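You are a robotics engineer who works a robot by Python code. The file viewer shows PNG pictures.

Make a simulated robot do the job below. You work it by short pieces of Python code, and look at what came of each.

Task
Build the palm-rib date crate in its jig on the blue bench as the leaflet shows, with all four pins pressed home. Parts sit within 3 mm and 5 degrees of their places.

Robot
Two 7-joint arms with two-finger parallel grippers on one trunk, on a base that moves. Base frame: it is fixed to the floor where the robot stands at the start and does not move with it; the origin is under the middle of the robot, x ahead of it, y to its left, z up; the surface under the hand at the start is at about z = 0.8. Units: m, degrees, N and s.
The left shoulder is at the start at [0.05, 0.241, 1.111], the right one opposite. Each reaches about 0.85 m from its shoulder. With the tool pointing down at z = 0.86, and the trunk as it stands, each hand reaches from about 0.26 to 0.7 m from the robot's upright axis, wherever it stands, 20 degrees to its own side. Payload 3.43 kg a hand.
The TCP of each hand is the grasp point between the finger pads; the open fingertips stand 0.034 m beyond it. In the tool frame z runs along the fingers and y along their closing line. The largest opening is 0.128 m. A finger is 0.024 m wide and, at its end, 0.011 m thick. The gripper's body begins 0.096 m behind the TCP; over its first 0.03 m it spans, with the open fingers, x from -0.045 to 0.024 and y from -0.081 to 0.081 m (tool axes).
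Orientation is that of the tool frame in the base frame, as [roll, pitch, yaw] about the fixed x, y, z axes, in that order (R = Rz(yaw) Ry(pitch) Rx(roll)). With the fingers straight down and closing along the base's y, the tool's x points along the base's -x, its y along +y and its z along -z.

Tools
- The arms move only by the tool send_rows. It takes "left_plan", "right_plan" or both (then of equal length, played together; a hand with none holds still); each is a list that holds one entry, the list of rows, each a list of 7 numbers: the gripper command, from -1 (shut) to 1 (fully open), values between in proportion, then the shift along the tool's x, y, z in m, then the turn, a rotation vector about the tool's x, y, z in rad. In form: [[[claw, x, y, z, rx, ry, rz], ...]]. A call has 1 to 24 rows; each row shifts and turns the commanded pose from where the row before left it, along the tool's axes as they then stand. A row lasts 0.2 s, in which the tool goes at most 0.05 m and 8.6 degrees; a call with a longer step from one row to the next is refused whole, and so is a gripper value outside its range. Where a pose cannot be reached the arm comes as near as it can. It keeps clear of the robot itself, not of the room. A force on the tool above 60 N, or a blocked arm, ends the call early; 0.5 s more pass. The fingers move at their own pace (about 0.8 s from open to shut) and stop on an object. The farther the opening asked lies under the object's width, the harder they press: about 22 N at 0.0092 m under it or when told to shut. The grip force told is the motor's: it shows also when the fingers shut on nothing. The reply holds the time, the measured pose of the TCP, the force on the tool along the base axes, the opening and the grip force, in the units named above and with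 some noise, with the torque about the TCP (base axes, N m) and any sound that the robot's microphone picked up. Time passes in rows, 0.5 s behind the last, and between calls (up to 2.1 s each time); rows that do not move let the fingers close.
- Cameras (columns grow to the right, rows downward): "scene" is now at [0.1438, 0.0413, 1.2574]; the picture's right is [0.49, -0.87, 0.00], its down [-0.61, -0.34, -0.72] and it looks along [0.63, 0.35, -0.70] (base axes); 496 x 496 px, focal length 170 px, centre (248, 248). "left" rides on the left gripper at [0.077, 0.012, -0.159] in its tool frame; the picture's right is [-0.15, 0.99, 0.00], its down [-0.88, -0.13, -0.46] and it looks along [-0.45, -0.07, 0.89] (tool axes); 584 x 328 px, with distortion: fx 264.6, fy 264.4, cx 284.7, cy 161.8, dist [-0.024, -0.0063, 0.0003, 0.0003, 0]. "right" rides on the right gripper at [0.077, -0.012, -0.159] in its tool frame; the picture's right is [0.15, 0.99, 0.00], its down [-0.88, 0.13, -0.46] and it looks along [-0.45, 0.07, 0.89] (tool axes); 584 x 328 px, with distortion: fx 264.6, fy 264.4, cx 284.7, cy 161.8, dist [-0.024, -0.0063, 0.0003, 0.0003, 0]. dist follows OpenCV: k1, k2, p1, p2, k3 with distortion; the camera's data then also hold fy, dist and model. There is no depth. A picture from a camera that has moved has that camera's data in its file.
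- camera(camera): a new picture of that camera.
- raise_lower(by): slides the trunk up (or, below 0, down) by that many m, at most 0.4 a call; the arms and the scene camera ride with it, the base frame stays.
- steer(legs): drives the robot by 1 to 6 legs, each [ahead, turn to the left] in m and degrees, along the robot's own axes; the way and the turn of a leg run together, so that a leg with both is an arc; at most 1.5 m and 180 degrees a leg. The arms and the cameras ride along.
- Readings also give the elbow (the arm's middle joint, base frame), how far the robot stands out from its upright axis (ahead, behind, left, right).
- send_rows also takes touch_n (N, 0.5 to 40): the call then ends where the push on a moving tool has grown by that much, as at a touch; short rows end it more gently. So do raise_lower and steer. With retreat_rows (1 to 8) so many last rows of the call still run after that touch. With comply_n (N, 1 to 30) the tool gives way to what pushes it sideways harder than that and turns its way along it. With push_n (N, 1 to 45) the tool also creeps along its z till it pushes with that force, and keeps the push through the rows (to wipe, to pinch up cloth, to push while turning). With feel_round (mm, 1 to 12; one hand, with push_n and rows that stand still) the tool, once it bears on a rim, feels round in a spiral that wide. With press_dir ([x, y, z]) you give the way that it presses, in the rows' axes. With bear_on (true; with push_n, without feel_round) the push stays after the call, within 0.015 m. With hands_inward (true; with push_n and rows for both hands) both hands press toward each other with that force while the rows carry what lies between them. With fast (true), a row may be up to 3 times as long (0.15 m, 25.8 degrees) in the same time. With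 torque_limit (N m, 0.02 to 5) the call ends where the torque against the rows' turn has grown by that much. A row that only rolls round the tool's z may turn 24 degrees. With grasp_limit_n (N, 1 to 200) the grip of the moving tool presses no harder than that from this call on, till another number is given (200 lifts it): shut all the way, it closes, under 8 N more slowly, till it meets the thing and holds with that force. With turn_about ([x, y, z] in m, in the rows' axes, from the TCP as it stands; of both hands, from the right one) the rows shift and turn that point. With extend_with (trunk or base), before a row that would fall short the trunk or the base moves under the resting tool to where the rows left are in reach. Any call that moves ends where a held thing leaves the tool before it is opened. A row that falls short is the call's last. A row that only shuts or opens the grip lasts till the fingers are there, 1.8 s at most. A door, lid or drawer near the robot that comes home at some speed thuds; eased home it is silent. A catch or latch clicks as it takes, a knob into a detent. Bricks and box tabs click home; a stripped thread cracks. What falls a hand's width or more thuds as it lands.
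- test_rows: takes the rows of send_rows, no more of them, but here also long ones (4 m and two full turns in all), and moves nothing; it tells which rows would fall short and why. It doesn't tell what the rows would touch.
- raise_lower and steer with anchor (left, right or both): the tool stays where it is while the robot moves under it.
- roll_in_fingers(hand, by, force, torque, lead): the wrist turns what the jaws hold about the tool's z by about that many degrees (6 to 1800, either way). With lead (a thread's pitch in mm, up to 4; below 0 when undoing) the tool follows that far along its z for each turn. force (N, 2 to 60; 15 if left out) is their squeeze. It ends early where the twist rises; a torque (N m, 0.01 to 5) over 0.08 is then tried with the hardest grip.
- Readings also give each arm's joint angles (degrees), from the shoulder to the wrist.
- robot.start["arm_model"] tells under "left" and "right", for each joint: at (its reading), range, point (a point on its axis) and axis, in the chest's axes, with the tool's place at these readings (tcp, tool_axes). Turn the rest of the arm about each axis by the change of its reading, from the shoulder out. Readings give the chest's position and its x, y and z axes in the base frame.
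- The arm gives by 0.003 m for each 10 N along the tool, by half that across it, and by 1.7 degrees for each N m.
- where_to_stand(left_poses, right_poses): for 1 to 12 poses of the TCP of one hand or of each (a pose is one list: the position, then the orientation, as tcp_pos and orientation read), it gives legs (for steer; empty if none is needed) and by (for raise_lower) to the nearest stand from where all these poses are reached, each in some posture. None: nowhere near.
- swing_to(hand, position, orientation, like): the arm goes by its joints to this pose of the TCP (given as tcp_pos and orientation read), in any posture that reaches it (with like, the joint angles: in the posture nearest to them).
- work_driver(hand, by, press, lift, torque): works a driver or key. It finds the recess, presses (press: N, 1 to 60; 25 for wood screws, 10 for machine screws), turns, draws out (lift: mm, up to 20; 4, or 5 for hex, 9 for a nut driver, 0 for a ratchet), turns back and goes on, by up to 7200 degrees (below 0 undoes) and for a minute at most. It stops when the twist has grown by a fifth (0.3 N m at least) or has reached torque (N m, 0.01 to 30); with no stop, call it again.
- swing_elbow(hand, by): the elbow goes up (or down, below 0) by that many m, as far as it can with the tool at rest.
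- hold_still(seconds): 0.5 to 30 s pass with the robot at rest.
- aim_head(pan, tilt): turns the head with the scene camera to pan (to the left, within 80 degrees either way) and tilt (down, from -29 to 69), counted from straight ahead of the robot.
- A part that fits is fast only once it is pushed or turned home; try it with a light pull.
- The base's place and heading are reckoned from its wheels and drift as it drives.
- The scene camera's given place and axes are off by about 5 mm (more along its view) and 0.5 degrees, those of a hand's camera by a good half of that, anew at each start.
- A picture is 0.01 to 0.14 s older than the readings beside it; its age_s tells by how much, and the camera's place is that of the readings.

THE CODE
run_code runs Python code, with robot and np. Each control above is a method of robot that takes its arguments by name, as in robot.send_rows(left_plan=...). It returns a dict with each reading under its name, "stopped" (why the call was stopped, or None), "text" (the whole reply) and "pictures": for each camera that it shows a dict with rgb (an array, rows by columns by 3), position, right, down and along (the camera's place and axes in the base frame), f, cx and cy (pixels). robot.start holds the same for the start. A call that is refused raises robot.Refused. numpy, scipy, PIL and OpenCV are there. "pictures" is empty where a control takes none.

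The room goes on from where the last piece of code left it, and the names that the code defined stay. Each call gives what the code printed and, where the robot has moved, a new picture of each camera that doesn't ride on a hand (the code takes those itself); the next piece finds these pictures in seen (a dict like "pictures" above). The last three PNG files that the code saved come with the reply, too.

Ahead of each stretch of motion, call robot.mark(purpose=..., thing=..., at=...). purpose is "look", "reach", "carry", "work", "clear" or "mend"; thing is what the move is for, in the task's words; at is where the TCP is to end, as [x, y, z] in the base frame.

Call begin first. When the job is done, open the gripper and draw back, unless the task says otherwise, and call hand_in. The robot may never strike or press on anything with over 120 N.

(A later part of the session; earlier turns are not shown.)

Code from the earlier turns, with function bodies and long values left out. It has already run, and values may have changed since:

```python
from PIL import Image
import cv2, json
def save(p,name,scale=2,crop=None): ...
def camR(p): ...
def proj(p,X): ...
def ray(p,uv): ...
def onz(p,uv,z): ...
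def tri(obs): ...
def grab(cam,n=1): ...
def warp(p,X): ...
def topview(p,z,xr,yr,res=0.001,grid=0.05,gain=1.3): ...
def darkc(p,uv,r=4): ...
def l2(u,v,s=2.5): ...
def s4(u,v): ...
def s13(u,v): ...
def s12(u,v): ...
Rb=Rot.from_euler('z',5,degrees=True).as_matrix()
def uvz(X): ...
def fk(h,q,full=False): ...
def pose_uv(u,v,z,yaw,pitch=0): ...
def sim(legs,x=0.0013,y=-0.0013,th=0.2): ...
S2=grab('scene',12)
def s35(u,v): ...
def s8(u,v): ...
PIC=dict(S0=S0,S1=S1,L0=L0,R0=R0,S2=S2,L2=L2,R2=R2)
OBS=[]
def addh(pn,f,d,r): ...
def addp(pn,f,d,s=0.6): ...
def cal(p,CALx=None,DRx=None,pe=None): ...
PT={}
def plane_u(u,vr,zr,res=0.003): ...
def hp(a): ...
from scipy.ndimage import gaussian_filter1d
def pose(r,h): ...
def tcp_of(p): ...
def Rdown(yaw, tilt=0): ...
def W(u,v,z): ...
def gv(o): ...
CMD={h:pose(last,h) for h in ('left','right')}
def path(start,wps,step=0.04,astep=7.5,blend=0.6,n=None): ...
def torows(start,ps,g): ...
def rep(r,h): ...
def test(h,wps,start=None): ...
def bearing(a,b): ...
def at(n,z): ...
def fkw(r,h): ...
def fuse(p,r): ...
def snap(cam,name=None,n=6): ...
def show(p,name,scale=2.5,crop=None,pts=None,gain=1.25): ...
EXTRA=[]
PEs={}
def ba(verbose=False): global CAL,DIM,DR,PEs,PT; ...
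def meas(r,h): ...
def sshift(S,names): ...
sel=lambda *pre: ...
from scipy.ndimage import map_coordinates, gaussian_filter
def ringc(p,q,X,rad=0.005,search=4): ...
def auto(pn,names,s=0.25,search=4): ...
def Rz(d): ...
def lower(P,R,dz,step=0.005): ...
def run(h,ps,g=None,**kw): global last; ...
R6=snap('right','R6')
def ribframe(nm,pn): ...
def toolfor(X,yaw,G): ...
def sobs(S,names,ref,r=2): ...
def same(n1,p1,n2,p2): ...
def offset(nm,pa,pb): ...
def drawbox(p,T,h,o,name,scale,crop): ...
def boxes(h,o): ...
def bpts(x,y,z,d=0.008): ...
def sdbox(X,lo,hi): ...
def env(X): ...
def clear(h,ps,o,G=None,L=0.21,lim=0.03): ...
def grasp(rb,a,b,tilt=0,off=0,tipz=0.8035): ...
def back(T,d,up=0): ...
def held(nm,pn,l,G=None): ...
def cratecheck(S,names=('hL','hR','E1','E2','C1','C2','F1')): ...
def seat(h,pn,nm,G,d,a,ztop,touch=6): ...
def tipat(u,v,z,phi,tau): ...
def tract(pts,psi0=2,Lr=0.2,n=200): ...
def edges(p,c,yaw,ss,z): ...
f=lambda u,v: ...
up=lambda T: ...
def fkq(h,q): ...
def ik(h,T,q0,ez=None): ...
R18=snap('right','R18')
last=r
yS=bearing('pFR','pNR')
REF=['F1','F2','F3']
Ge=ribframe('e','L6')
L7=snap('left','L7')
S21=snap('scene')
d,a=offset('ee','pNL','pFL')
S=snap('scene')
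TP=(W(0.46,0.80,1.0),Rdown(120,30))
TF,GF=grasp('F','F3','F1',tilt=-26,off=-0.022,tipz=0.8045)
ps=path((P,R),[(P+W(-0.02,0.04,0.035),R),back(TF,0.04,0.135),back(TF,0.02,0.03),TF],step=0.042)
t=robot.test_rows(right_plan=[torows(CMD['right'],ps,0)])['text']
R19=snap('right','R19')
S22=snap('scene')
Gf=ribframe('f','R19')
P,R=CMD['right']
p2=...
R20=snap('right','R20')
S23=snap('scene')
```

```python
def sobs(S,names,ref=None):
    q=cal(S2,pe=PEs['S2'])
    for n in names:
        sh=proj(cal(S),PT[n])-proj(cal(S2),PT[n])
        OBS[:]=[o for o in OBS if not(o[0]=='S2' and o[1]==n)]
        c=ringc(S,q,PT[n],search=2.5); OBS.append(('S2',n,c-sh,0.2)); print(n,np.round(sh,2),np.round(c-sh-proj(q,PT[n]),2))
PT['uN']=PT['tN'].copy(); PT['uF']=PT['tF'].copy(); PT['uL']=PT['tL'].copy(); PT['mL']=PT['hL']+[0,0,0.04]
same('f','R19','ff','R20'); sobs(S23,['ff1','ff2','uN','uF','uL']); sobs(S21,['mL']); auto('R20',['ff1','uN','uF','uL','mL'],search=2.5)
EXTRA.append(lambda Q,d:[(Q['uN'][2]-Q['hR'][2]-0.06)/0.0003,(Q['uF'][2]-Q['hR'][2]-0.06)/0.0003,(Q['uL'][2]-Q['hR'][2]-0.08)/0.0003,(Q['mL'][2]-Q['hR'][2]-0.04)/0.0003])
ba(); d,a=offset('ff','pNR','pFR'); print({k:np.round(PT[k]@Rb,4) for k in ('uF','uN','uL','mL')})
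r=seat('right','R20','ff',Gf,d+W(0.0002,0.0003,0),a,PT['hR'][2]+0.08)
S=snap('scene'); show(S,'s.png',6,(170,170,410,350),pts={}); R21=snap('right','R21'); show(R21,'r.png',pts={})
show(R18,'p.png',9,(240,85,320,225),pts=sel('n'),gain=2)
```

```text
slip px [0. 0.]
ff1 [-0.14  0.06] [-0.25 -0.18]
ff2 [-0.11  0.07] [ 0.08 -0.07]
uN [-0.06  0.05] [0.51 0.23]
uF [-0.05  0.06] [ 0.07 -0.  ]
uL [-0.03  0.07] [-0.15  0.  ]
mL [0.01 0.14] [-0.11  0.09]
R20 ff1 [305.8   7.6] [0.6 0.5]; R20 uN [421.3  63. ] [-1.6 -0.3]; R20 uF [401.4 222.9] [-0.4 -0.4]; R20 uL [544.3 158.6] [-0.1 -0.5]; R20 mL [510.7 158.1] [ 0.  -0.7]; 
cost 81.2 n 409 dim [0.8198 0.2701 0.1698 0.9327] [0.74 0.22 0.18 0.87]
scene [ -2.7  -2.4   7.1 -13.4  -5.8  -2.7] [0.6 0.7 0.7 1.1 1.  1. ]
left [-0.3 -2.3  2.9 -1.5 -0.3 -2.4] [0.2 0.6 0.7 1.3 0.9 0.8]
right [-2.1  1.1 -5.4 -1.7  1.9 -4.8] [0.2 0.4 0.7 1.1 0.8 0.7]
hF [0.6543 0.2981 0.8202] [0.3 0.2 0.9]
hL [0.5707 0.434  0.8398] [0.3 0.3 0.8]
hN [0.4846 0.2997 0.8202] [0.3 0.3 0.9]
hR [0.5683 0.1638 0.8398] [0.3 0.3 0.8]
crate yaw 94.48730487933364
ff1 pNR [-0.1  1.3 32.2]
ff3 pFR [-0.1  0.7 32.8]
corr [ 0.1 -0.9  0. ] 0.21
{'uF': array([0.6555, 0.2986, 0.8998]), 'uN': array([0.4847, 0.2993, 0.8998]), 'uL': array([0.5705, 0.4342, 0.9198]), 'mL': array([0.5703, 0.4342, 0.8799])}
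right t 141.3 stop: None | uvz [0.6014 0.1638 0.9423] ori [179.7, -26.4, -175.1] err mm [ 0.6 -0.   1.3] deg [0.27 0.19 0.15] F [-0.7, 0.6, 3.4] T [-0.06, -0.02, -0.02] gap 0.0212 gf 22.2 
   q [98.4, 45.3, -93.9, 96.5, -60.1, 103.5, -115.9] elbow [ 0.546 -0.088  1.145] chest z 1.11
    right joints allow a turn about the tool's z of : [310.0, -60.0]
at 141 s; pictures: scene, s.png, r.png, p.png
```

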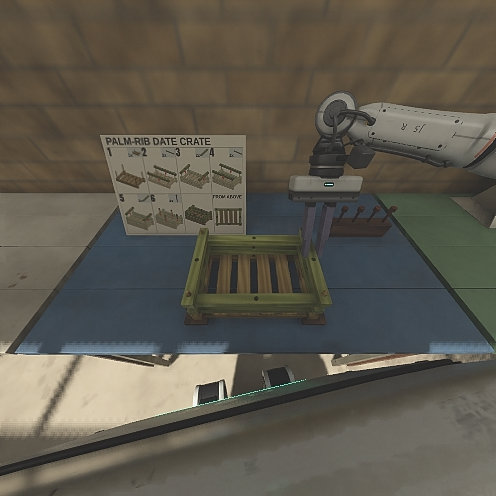

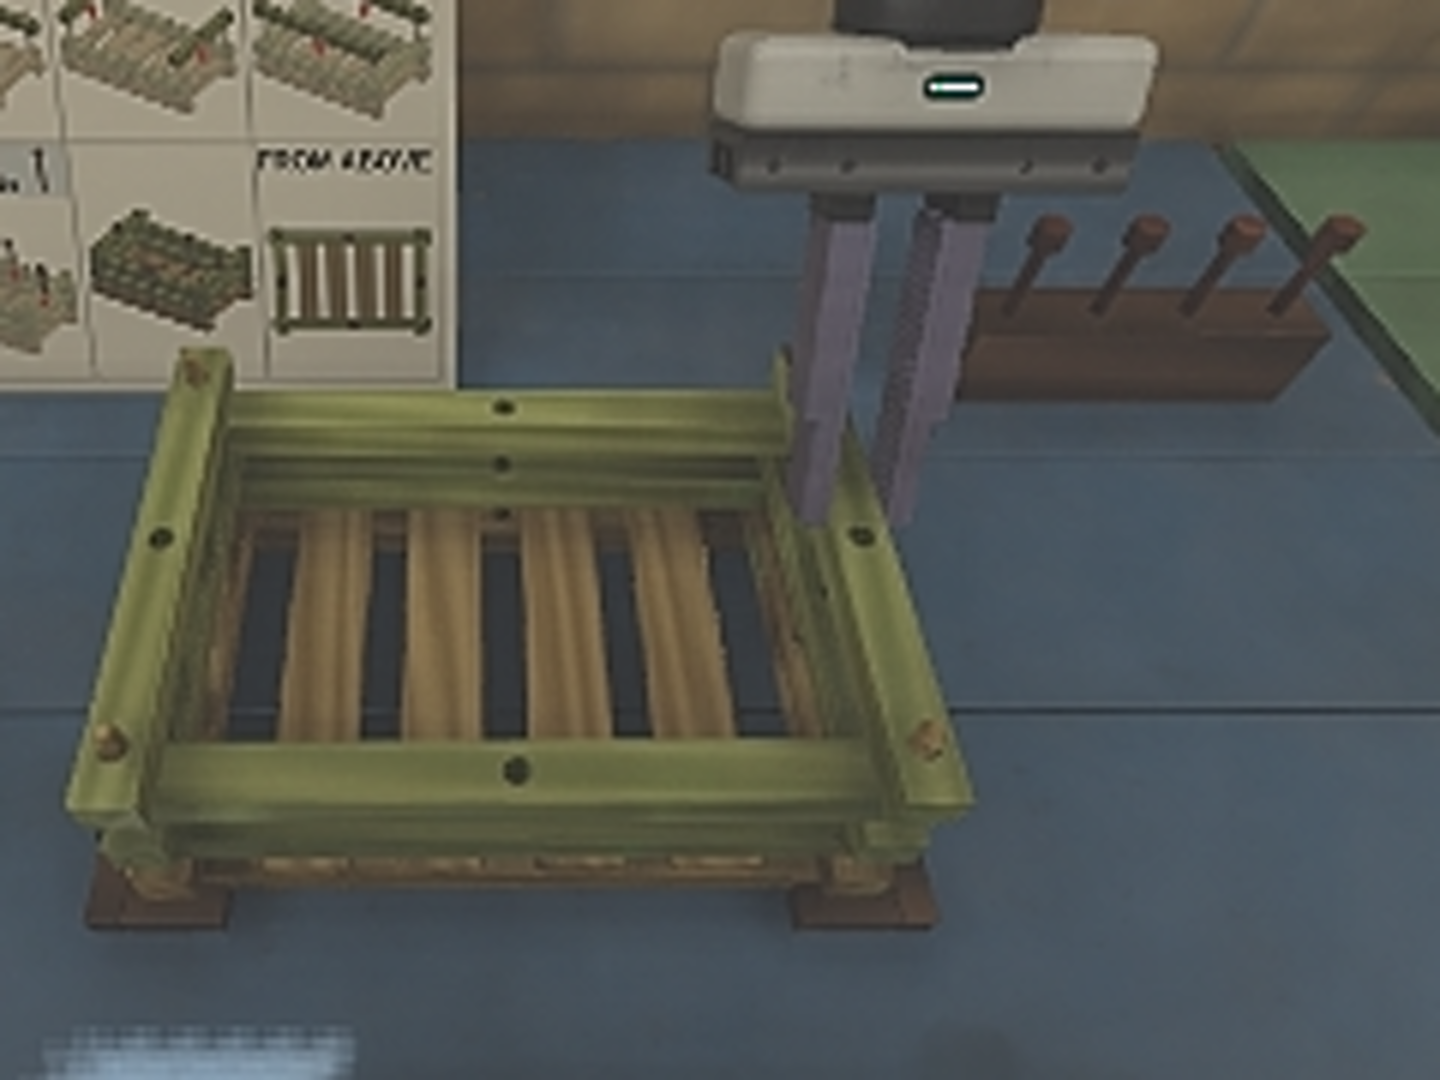

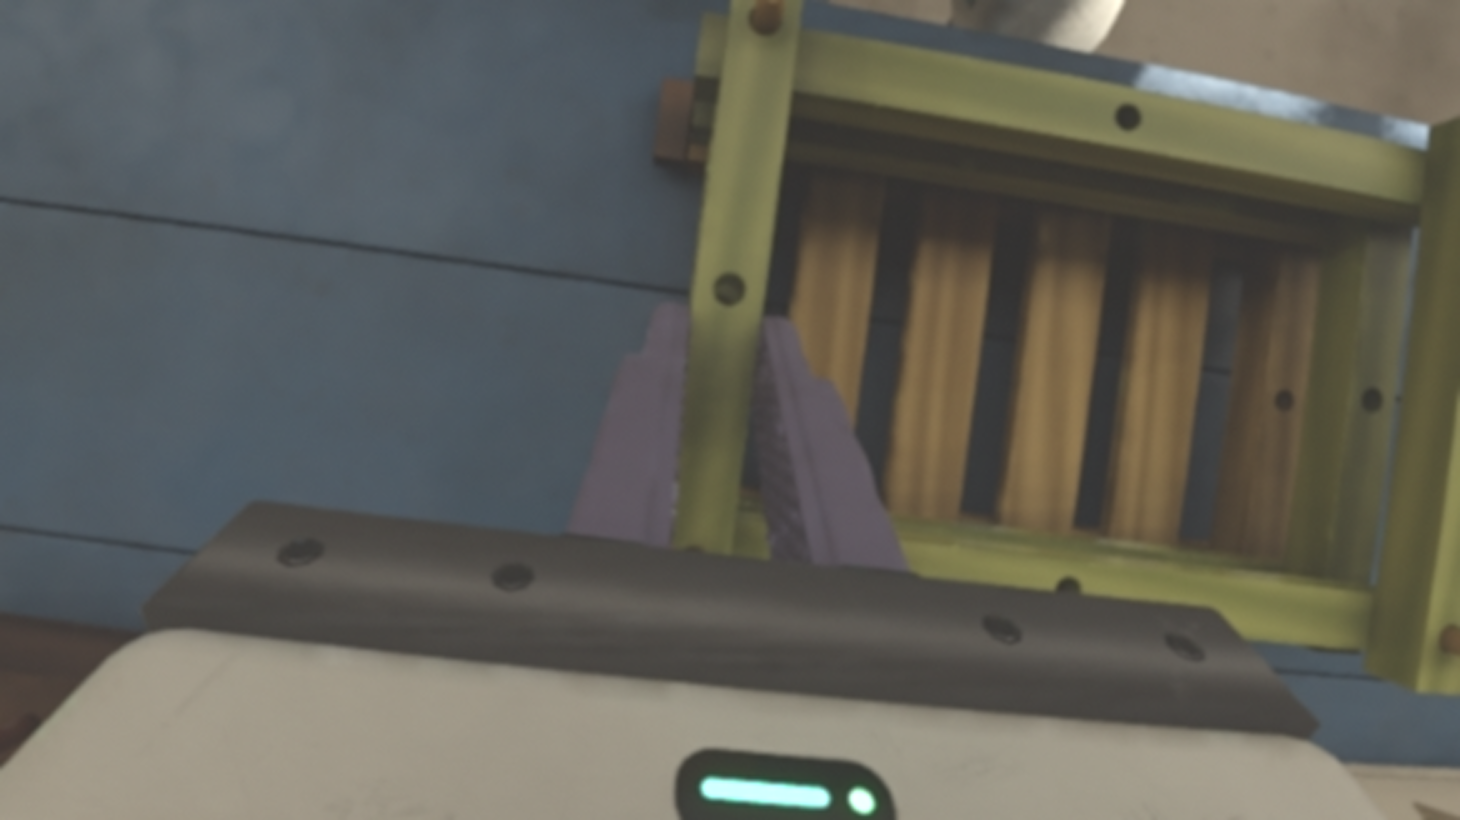

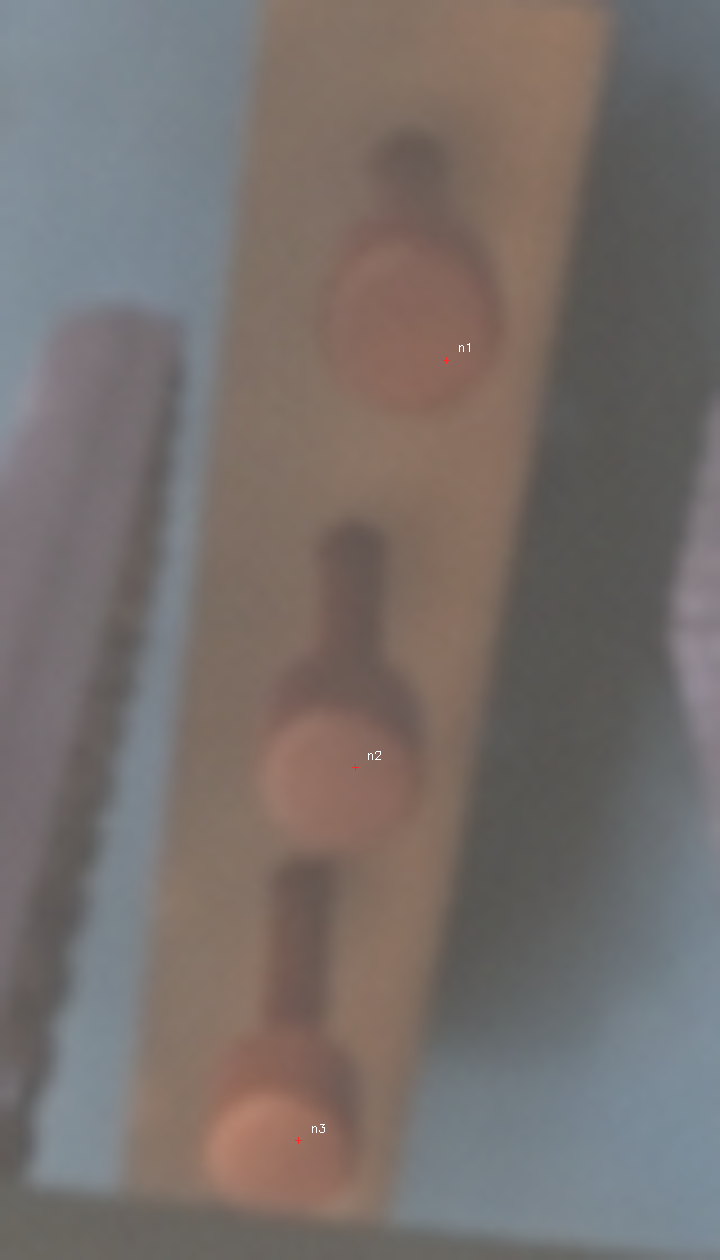

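```python
f9=lambda u,v:np.array([240+(u+.5)/9-.5,85+(v+.5)/9-.5])
fs=lambda u,v:np.array([235+(u+.5)/9-.5,180+(v+.5)/9-.5])
c=lambda n:cal(PIC[n],pe=PEs.get(n))
top={};bot={}
top[1]=tri([(c('R18'),f9(411,327)),(c('R6'),l2(198,507)),(c('L7'),l2(61,709)),(c('S2'),fs(997,245))])
top[2]=tri([(c('R18'),f9(338,780)),(c('S2'),fs(1143,247))])
top[3]=tri([(c('R18'),f9(278,1152)),(c('S2'),fs(1286,246))])
top[4]=tri([(c('R9'),l2(96,564)),(c('S2'),fs(1436,246))])
bot[1]=tri([(c('R18'),f9(411,166)),(c('R6'),l2(370,367)),(c('S2'),fs(930,373))])
bot[2]=tri([(c('R18'),f9(353,551)),(c('R6'),l2(163,334)),(c('S2'),fs(1063,373))])
bot[3]=tri([(c('R18'),f9(305,885)),(c('S2'),fs(1197,373))])
for k in top: print(k,np.round(top[k][0]@Rb,4),top[k][1])
for k in bot: print(k,np.round(bot[k][0]@Rb,4),bot[k][1])
print('head dia',np.linalg.norm(onz(c('R18'),f9(325,327),0.913)-onz(c('R18'),f9(500,327),0.913)),'shaft',np.linalg.norm(onz(c('R18'),f9(322,620),0.86)-onz(c('R18'),f9(384,620),0.86)))
def drawpin(p,q,pins,name,scale,crop,gain=1.6,hr=0.009,hh=0.016,sr=0.004,Lp=0.11):
    show(p,name,scale,crop,pts={},gain=gain); a=np.array(Image.open(name)); t=np.linspace(0,2*np.pi,25)
    for T,d in pins:
        d=d/np.linalg.norm(d); e1=np.cross(d,[0,1,0]); e1/=np.linalg.norm(e1); e2=np.cross(d,e1)
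        for s,rad in ((0,hr),(hh,hr),(0.04,sr),(0.073,sr),(Lp,0.001)):
            uv=(proj(q,T+s*d+rad*(np.outer(np.cos(t),e1)+np.outer(np.sin(t),e2)))-crop[:2]+.5)*scale
            for x in uv: cv2.circle(a,tuple(x.astype(int).tolist()),1,(0,255,255),-1)
    Image.fromarray(a).save(name)
pins=[(top[k][0],bot[k][0]-top[k][0]) for k in (1,2,3)]
drawpin(R6,c('R6'),pins,'a.png',6,(0,70,230,240)); drawpin(L7,c('L7'),pins,'b.png',11,(0,220,90,310))
```

```text
1 [0.7674 0.0113 0.9125] [array([ 0.7, -0.1]), array([ 3.3, -0.6]), array([-0.7,  0.9]), array([0.2, 0.3])]
2 [ 0.7664 -0.0382  0.9135] [array([ 0.3, -0.6]), array([ 0.3, -0. ])]
3 [ 0.7657 -0.0869  0.9143] [array([ 0.3, -0.7]), array([ 0.3, -0.1])]
4 [ 0.7765 -0.1496  0.9055] [array([ 0.2, -0.2]), array([ 0.1, -0.1])]
1 [0.7667 0.0122 0.856 ] [array([ 0.1, -0.2]), array([-0.9, -0.2]), array([-0.1,  0. ])]
2 [ 0.7664 -0.0377  0.8555] [array([ 0.2, -0.3]), array([-1.3, -0.1]), array([-0.1,  0.1])]
3 [ 0.7663 -0.0881  0.8556] [array([ 0. , -0.1]), array([ 0., -0.])]
head dia 0.01681293451369903 shaft 0.007852778917852628
at 141 s; pictures: a.png, b.png
```

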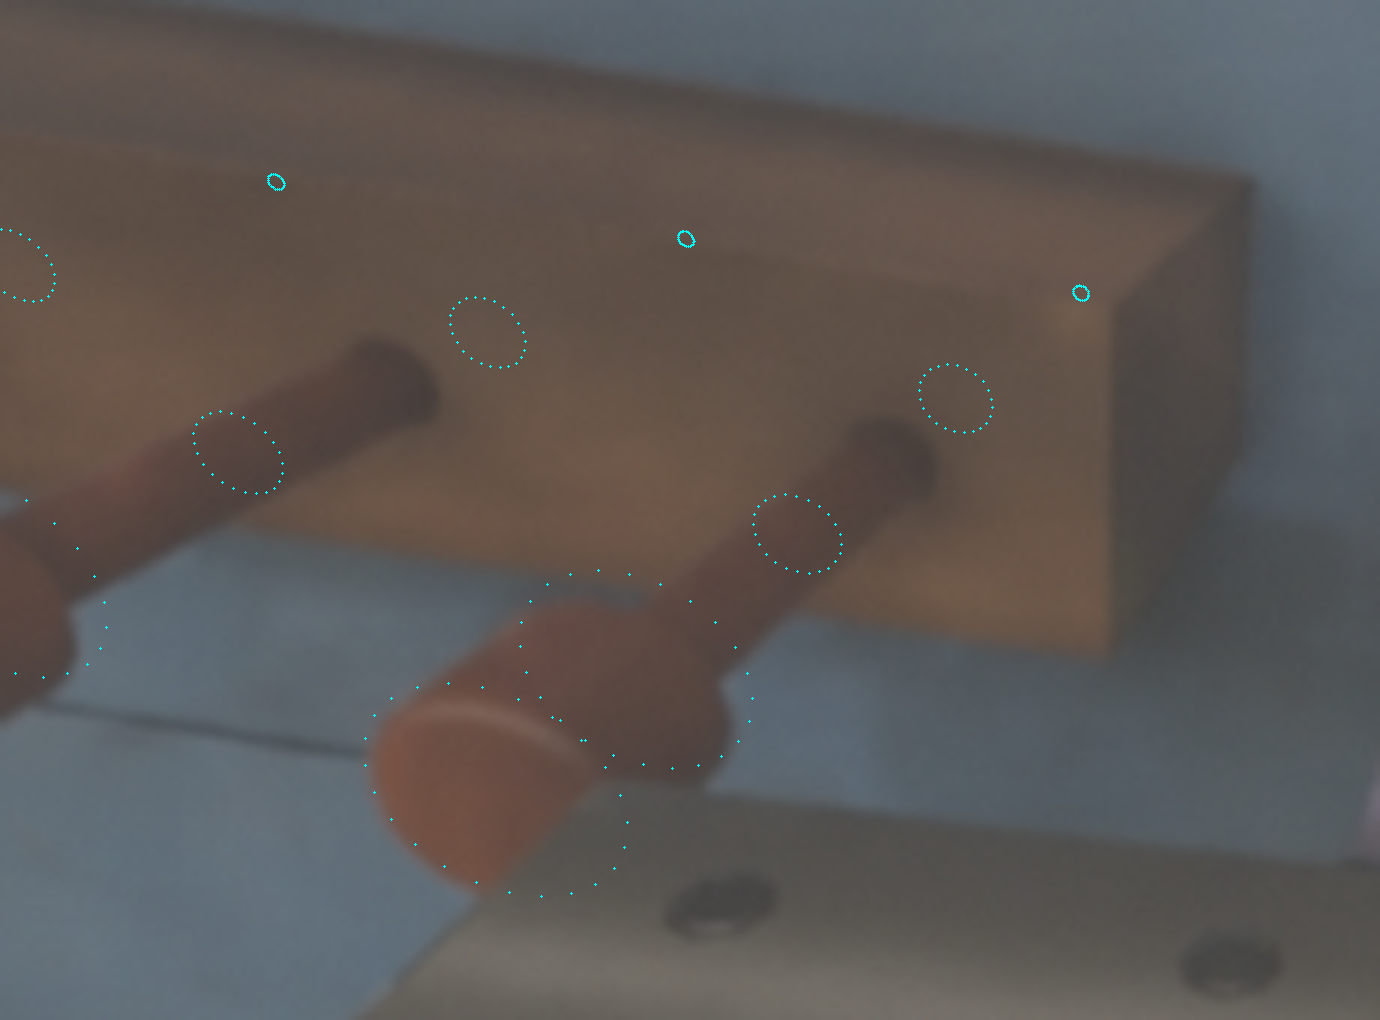

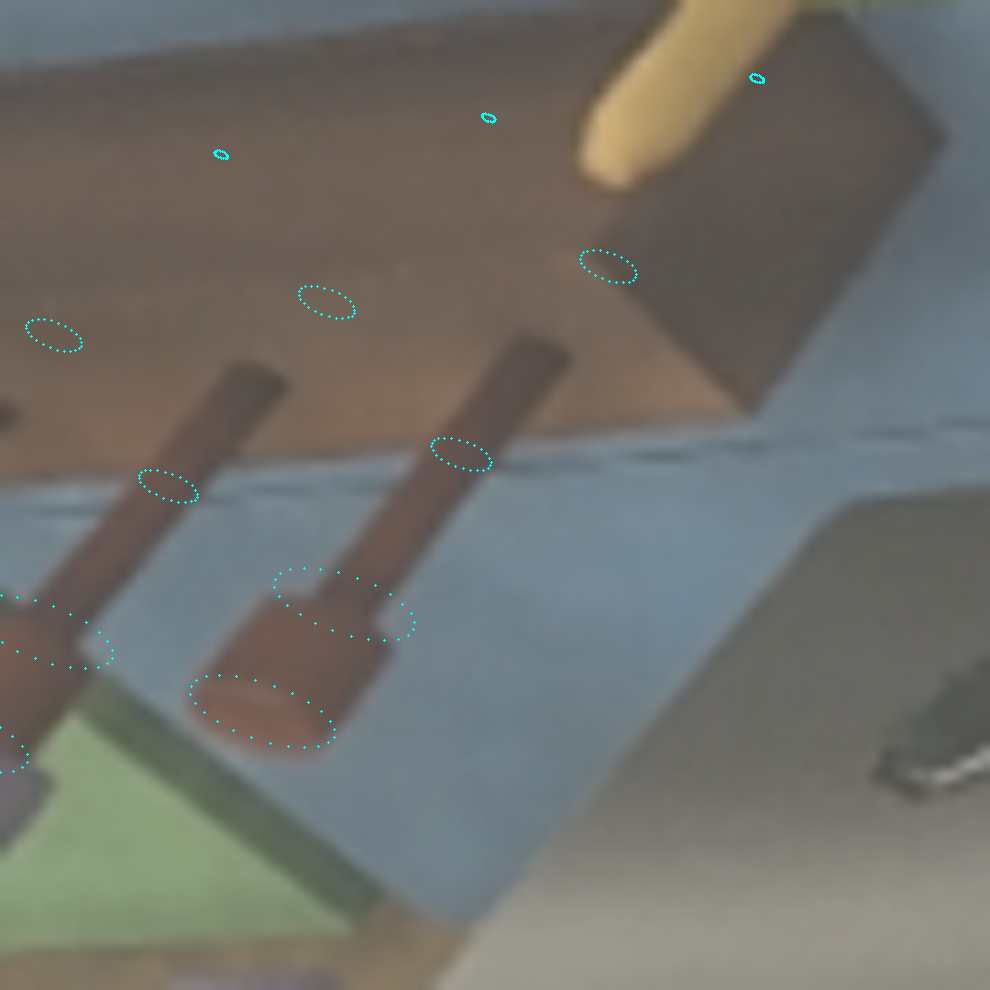

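```python
PIN={1:W(0.7666,0.0119,0.914),2:W(0.7664,-0.038,0.914),3:W(0.766,-0.088,0.914),4:W(0.7657,-0.138,0.914)}
RP=Rdown(95)
def pinT(k,dz=0): return PIN[k]+[0,0,0.0228+dz],RP
P,R=CMD['right']
robot.mark(purpose='clear',thing='fourth short palm rib',at=list(P+[0,0,0.04]))
r=run('right',[(P,R)]+path((P,R),[(P+[0,0,0.04],R)]),gv(0.04))
robot.mark(purpose='reach',thing='first pin',at=list(pinT(1)[0]))
ps=path(CMD['right'],[(P+W(0.02,-0.02,0.065),Rdown(172,-22)),pinT(1,0.06),pinT(1)],step=0.03); clear('right',ps[:-3],0.04)
r=run('right',ps,gv(0.04))
R22=snap('right','R22'); S24=snap('scene')
drawpin(R22,cal(R22),[(PIN[k],np.array([0,0,-1.])) for k in (1,2)],'a.png',6,(200,70,380,230),hr=0.0085,hh=0.014); show(S24,'s.png',6,(170,170,410,350),pts={})
```

```text
right t 143.4 stop: None | uvz [0.6012 0.1642 0.9816] ori [179.6, -26.4, -175.1] err mm [ 0.1  0.9 -0.1] deg [ 0.07 -0.02 -0.04] F [0.1, 0.2, -0.6] T [0.0, 0.0, 0.02] gap 0.0399 gf 0.0 
   q [101.7, 44.6, -91.3, 95.0, -56.9, 107.8, -114.2] elbow [ 0.542 -0.091  1.158] chest z 1.1099
    right joints allow a turn about the tool's z of : [310.0, -60.0]
13 rows; clear mm: {}
right t 147.1 stop: None | uvz [0.7664 0.0117 0.9357] ori [-179.9, 0.2, 94.9] err mm [-0.2 -0.2 -1.1] deg [-0.2  0.1 -0.1] F [0.1, 0.1, -0.1] T [-0.01, -0.01, 0.03] gap 0.0399 gf 0.0 
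   q [105.4, 55.6, -102.0, 80.0, -81.8, 92.3, -56.5] elbow [ 0.507 -0.136  1.157] chest z 1.1103
    right joints allow a turn about the tool's z of : [230.0, -110.0]
at 147 s; pictures: scene, a.png, s.png
```

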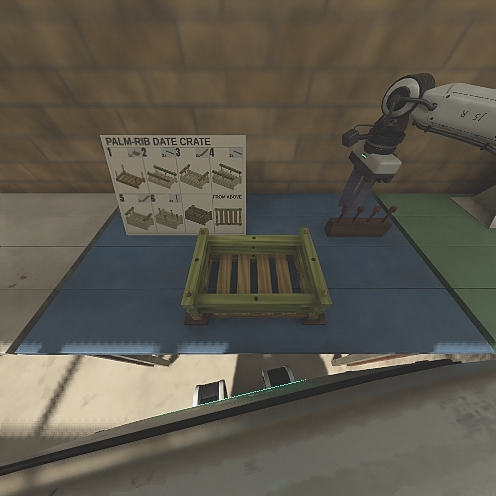

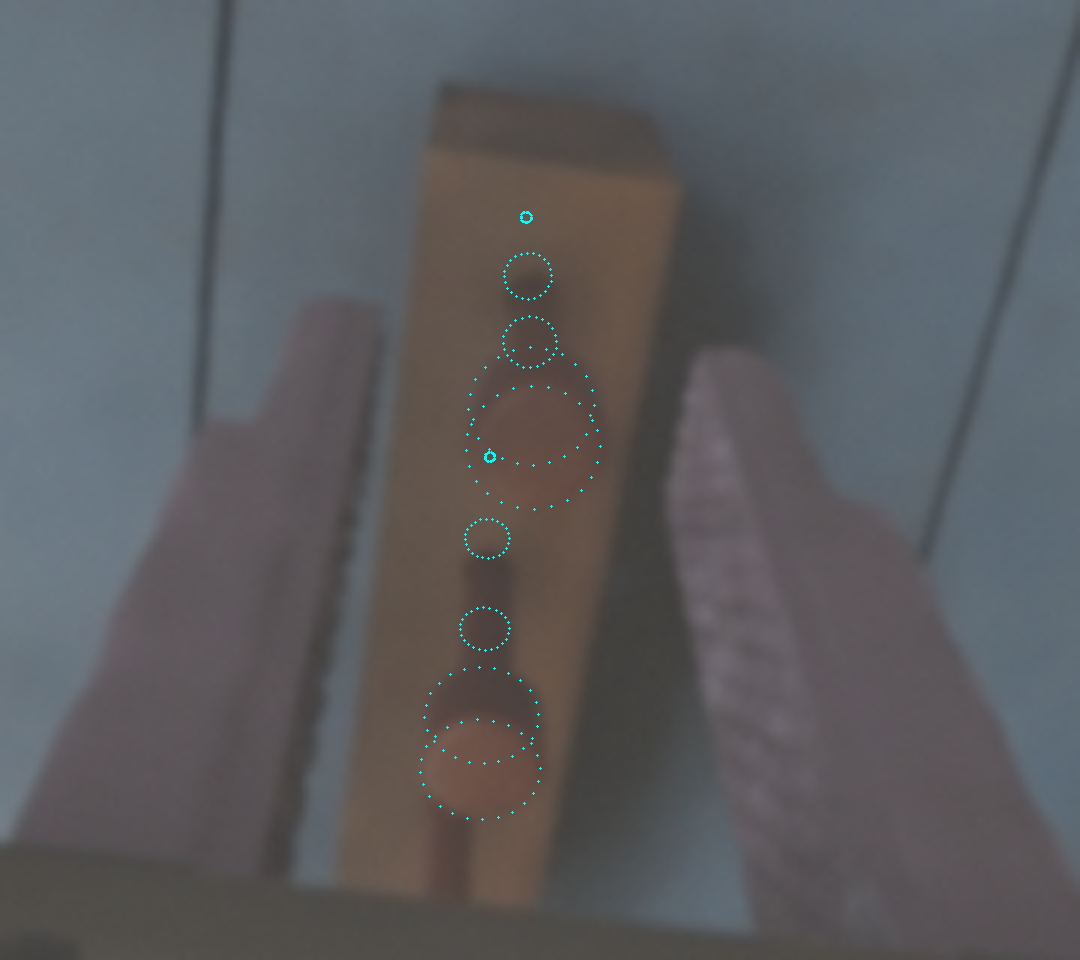

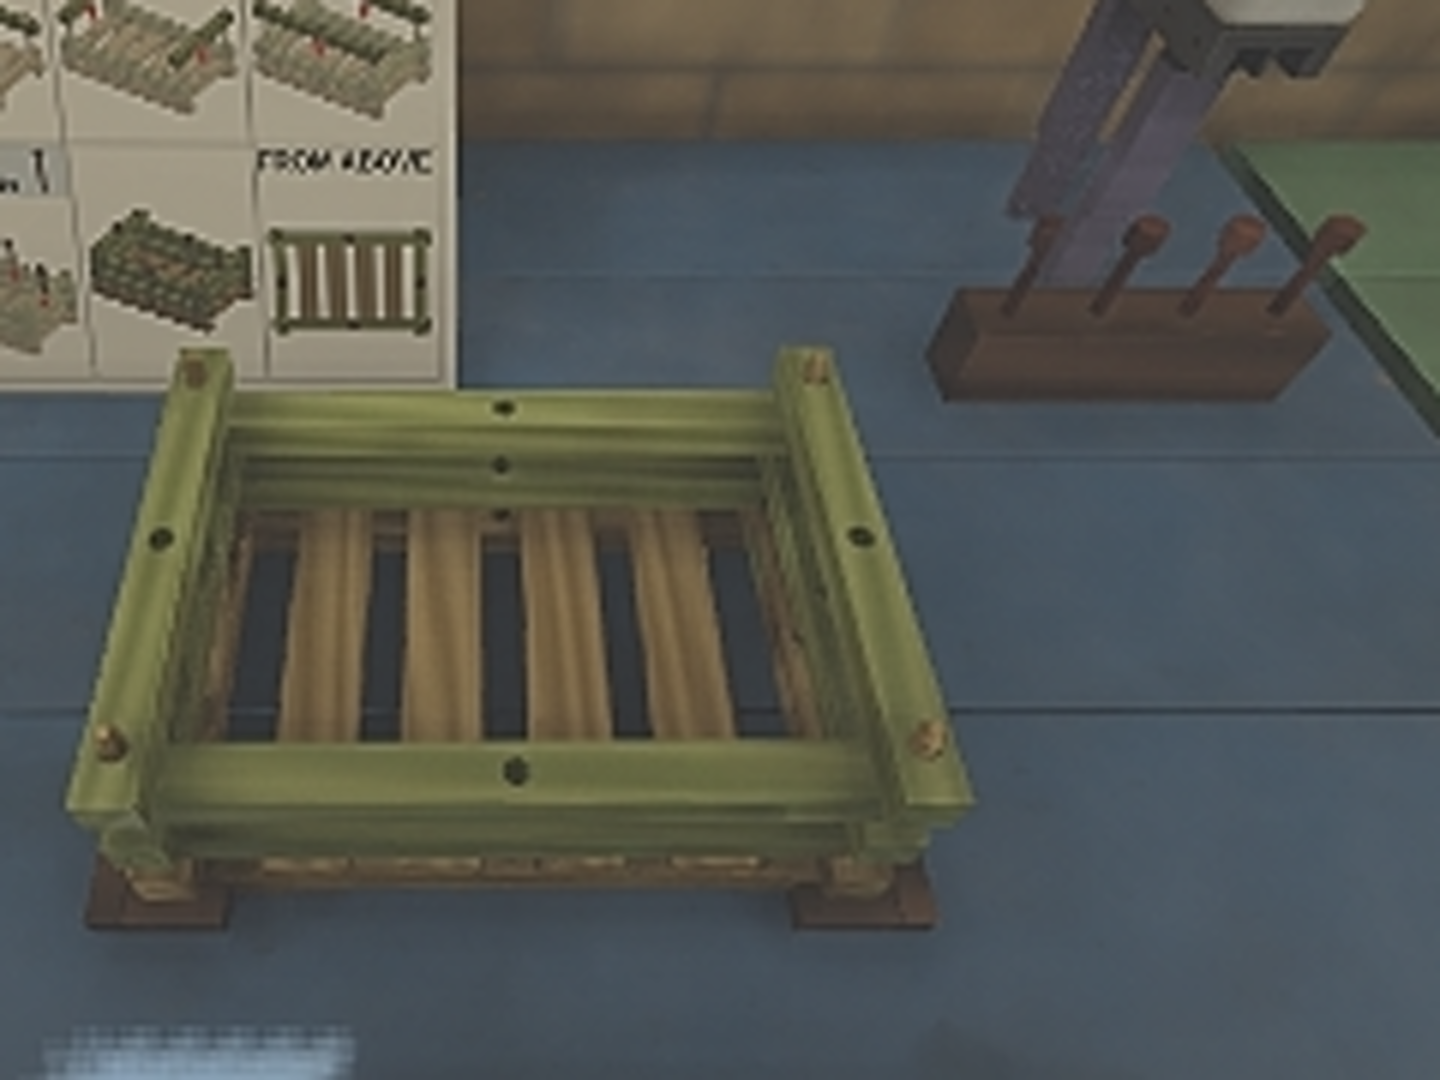

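```python
def shole(S,X):
    q=cal(S,pe=PEs['S2']); return onz(q,ringc(S,q,X,search=2.5),X[2])
HOLE={'R':shole(S24,PT['hR']+[0,0,0.08]),'L':shole(S24,PT['uL']),'N':shole(S24,PT['uN']),'F':shole(S24,PT['uF'])}
print({k:np.round(v@Rb,4) for k,v in HOLE.items()})
def over(k,z): return np.r_[HOLE[k][:2],z],RP
P,R=CMD['right']=R22['tcp']
print(robot.test_rows(right_plan=[torows((P,R),[(P+[0,0,0.1],R),(W(0.62,0.12,1.09),R),over('R',1.085),over('R',0.95)],0)])['text'])
r=run('right',[(P,R)],-1); Rg=snap('right'); GP=meas(r,'right')
robot.mark(purpose='carry',thing='first pin',at=list(over('R',0.956)[0]))
r=run('right',lower(*CMD['right'],-0.03),touch_n=5)
assert not r['stopped']
P,R=CMD['right']
r=run('right',path((P,R),[(P+[0,0,0.075],R),(W(0.66,0.095,1.088),RP),over('R',1.085),over('R',1.064)],step=0.03,blend=0.5))
R23=snap('right','R23'); S25=snap('scene'); P,R=R23['tcp']
pp=[(P+R[:,2]*0.0217,R[:,2])]
drawpin(R23,cal(R23),pp,'a.png',7,(210,60,370,190),hr=0.0085,hh=0.014); drawpin(S25,cal(S25,pe=PEs['S2']),pp,'s.png',10,(280,170,400,290),hr=0.0085,hh=0.014)
```

```text
{'R': array([0.5692, 0.1639, 0.9198]), 'L': array([0.5709, 0.4344, 0.9198]), 'N': array([0.4848, 0.3002, 0.8998]), 'F': array([0.6559, 0.2986, 0.8998])}
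every row is in reach
right t 147.8 stop: None | uvz [0.7655 0.0123 0.9373] ori [-179.9, 0.2, 94.9] err mm [-0.8  0.4  1.5] deg [-0.02  0.06  0.07] F [0.3, -0.5, 1.1] T [-0.03, 0.02, 0.0] gap 0.0168 gf 22.4 
   q [105.4, 55.6, -102.0, 80.0, -81.7, 92.5, -56.5] elbow [ 0.507 -0.136  1.157] chest z 1.1103
    left_mean force : [-0.25, -0.15, 0.18]
    right_mean force : [0.0, -0.22, 0.04]
    right joints allow a turn about the tool's z of : [230.0, -110.0]
right t 149.4 stop: None | uvz [0.7664 0.0115 0.9668] ori [-180.0, 0.2, 94.9] err mm [ 0.8 -0.2  0.1] deg [-0.01 -0.12  0.02] F [0.2, -0.4, 0.1] T [-0.05, -0.03, 0.06] gap 0.0168 gf 22.0 
   q [107.9, 54.8, -100.6, 78.5, -80.9, 96.2, -57.0] elbow [ 0.507 -0.132  1.17 ] chest z 1.1103
    right joints allow a turn about the tool's z of : [230.0, -110.0]
right t 152.6 stop: None | uvz [0.569  0.1626 1.0646] ori [-179.9, 0.2, 94.9] err mm [-0.2 -1.3  0.6] deg [-0.2  0.1 -0.1] F [0.7, 0.0, -0.8] T [0.01, 0.02, 0.0] gap 0.0168 gf 22.3 
   q [125.3, 50.3, -93.5, 116.4, -59.0, 101.1, -11.8] elbow [ 0.492 -0.116  1.23 ] chest z 1.1102
    right joints allow a turn about the tool's z of : [210.0, -160.0]
at 153 s; pictures: scene, a.png, s.png
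```

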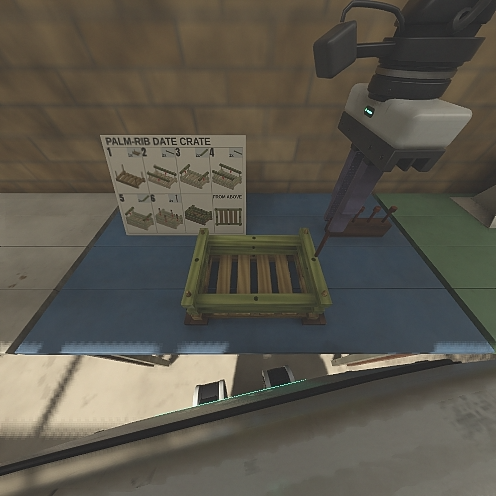

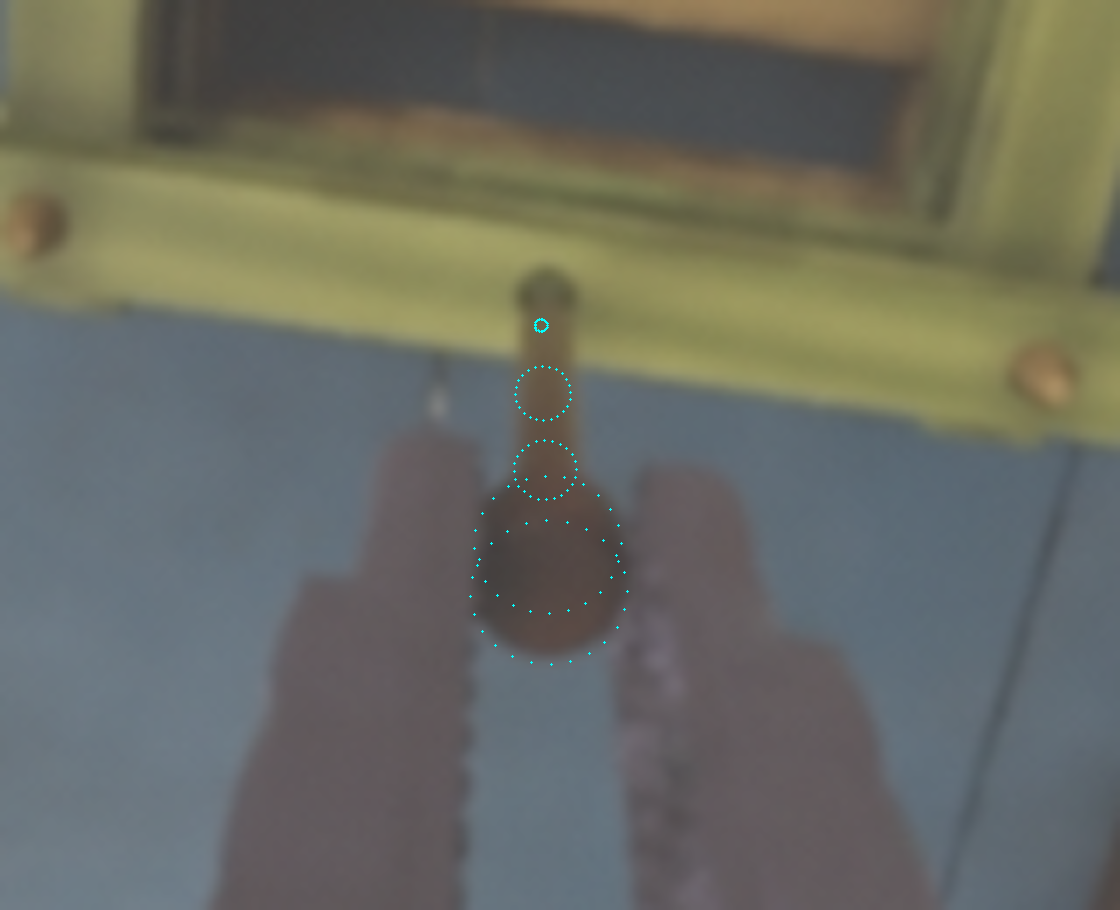

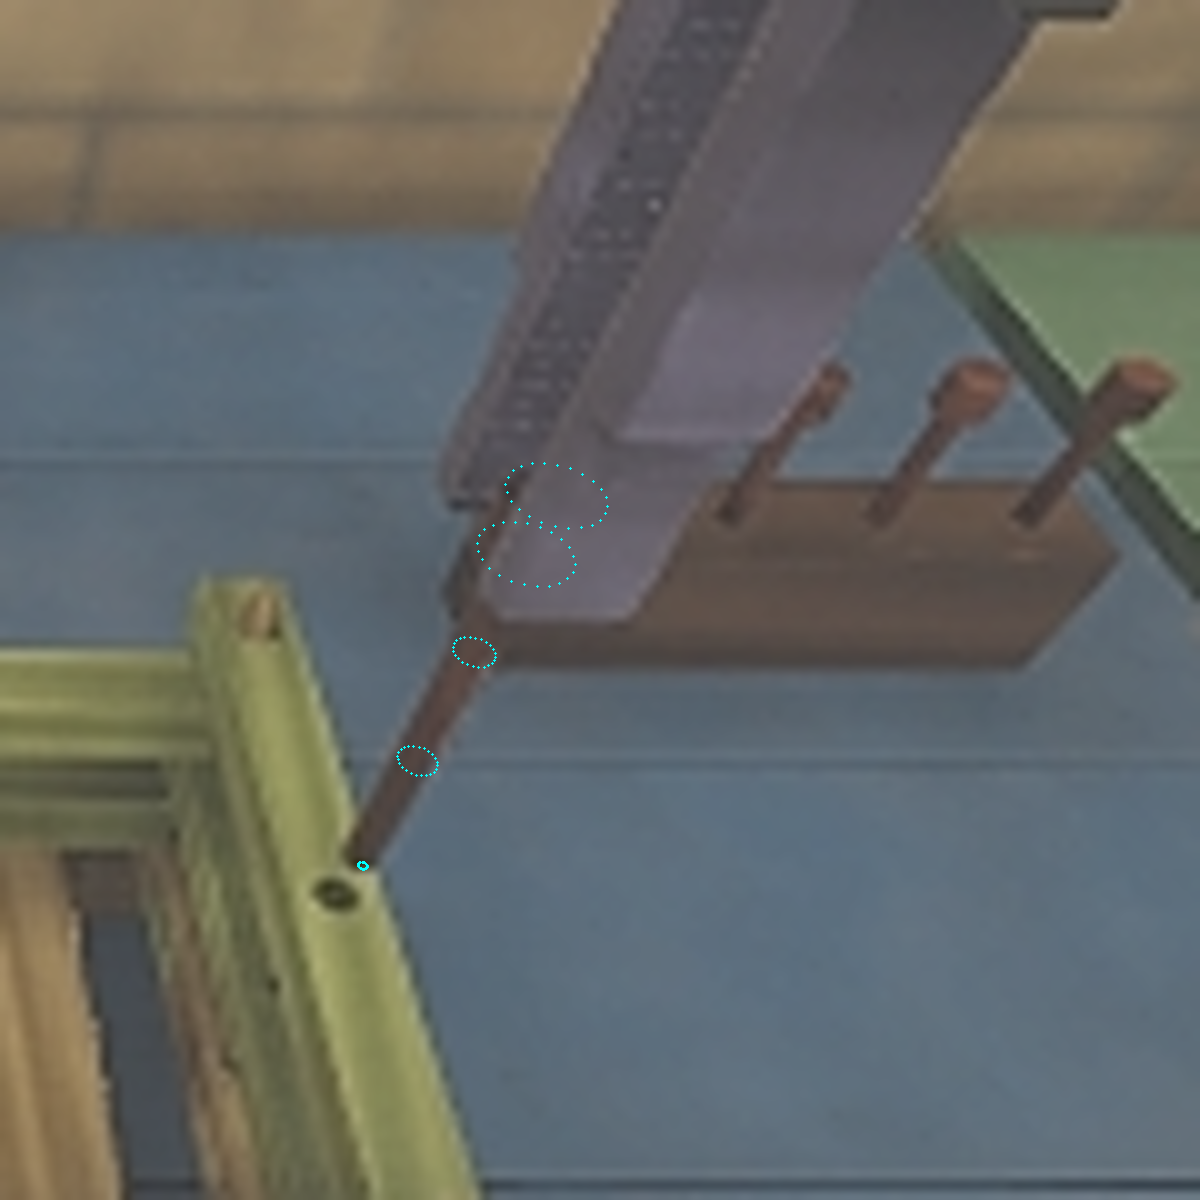

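```python
def shaft(p,q,P,R,ss):
    a=np.asarray(p['rgb'],float); g=(a[...,0]-a[...,1])/(a[...,0]+a[...,1]+10); out=[]
    for s in ss:
        X=P+R[:,2]*s; n=np.cross(R[:,2],X-q['position']); n/=np.linalg.norm(n)
        ts=np.linspace(-0.011,0.011,221); v=map_coordinates(g,proj(q,X+ts[:,None]*n).T[::-1],order=1)
        i=int(np.argmax(gaussian_filter1d(v,15))); pk=v[max(0,i-10):i+11].mean()
        l=i
        while l>0 and v[l]>(pk+v[:20].mean())/2: l-=1
        h=i
        while h<220 and v[h]>(pk+v[-20:].mean())/2: h+=1
        out.append((s,n,(ts[l]+ts[h])/2,ts[h]-ts[l]))
    return out
def pinfit(Rp,S,k):
    P,R=Rp['tcp']; o1=shaft(Rp,cal(Rp),P,R,np.linspace(0.075,0.125,8)); o2=shaft(S,cal(S,pe=PEs['S2']),P,R,np.linspace(0.075,0.125,8))
    for o in (o1,o2): print([(round(x[2]*1e3,1),round(x[3]*1e3,1)) for x in map(lambda y:(0,0,float(y[2]),float(y[3])),o)])
    A=[];b=[]
    for o in (o1,o2):
        ok=[x for x in o if 0.006<x[3]<0.0105]; A.append([ok[0][1]@R[:,0],ok[0][1]@R[:,1]]); b.append(np.median([x[2] for x in ok]))
    xy=np.linalg.solve(A,b); tip=P+R@np.r_[xy,0.13]
    print('shaft offset in tool',np.round(xy*1e3,1),'tip-hole',np.round((tip-HOLE[k])@Rb*1e3,1))
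    return xy
xy=pinfit(R23,S25,'R')
q=cal(R23); print('hole by hand cam',(onz(q,np.array([210+547.5/7-.5,60+297/7-.5]),0.9198)-HOLE['R'])@Rb*1e3,'by scene',(shole(S25,HOLE['R'])-HOLE['R'])@Rb*1e3)
```

```text
[(-0.8, 7.6), (-0.4, 8.3), (-0.5, 8.4), (-0.5, 8.2), (-0.4, 7.8), (-0.3, 7.8), (-0.5, 7.8), (-0.8, 7.6)]
[(-0.7, 8.3), (-0.6, 8.3), (-0.6, 8.4), (-1.2, 8.3), (-1.1, 8.0), (-0.9, 7.6), (-1.2, 7.9), (-1.4, 7.8)]
shaft offset in tool [1.  0.3] tip-hole [-0.4 -1.2 14. ]
hole by hand cam [ 0.11300095 -0.55958218 -0.02112757] by scene [-0.53869817  0.09720512  0.        ]
at 153 s; pictures: none, as the robot has not moved
```

```python
def feed(k,Rp,xy,bias=(0,0),touch=6):
    CMD['right']=Rp['tcp']; P,R=CMD['right']
    P1=np.r_[(HOLE[k]+W(*bias,0)-RP@np.r_[xy,0])[:2],P[2]-0.004]
    return run('right',[(P1,RP)]+lower(P1,RP,P1[2]-(HOLE[k][2]+0.0355)),touch_n=touch)
robot.mark(purpose='work',thing='first pin',at=list(over('R',0.956)[0]))
r=feed('R',R23,xy,(-0.0002,-0.0002))
S=snap('scene'); show(S,'s.png',8,(240,190,400,340),pts={}); show(snap('right'),'r.png',5,(150,40,430,230),pts={})
```

```text
right t 155.9 stop: stopped in row 14 (right hand): the force on the tool changed by as much as was asked; the commanded pose now lies on the row's line, as far along as the tool got | uvz [0.5694 0.1651 1.0031] ori [-179.9, -0.4, 95.4] err mm [ 0.7  2.4 47.8] deg [0.4 0.1 0.4] F [-0.6, -0.3, -3.4] T [0.03, 0.01, -0.01] gap 0.0168 gf 21.7 
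   q [118.4, 52.8, -95.9, 122.7, -66.4, 94.6, -10.6] elbow [ 0.497 -0.127  1.207] chest z 1.11
    right joints allow a turn about the tool's z of : [200.0, -160.0]
    stopped in row 14 (right hand) : the force on the tool changed by as much as was asked; the commanded pose now lies on the row's line, as far along as the tool got
at 156 s; pictures: scene, s.png, r.png
```

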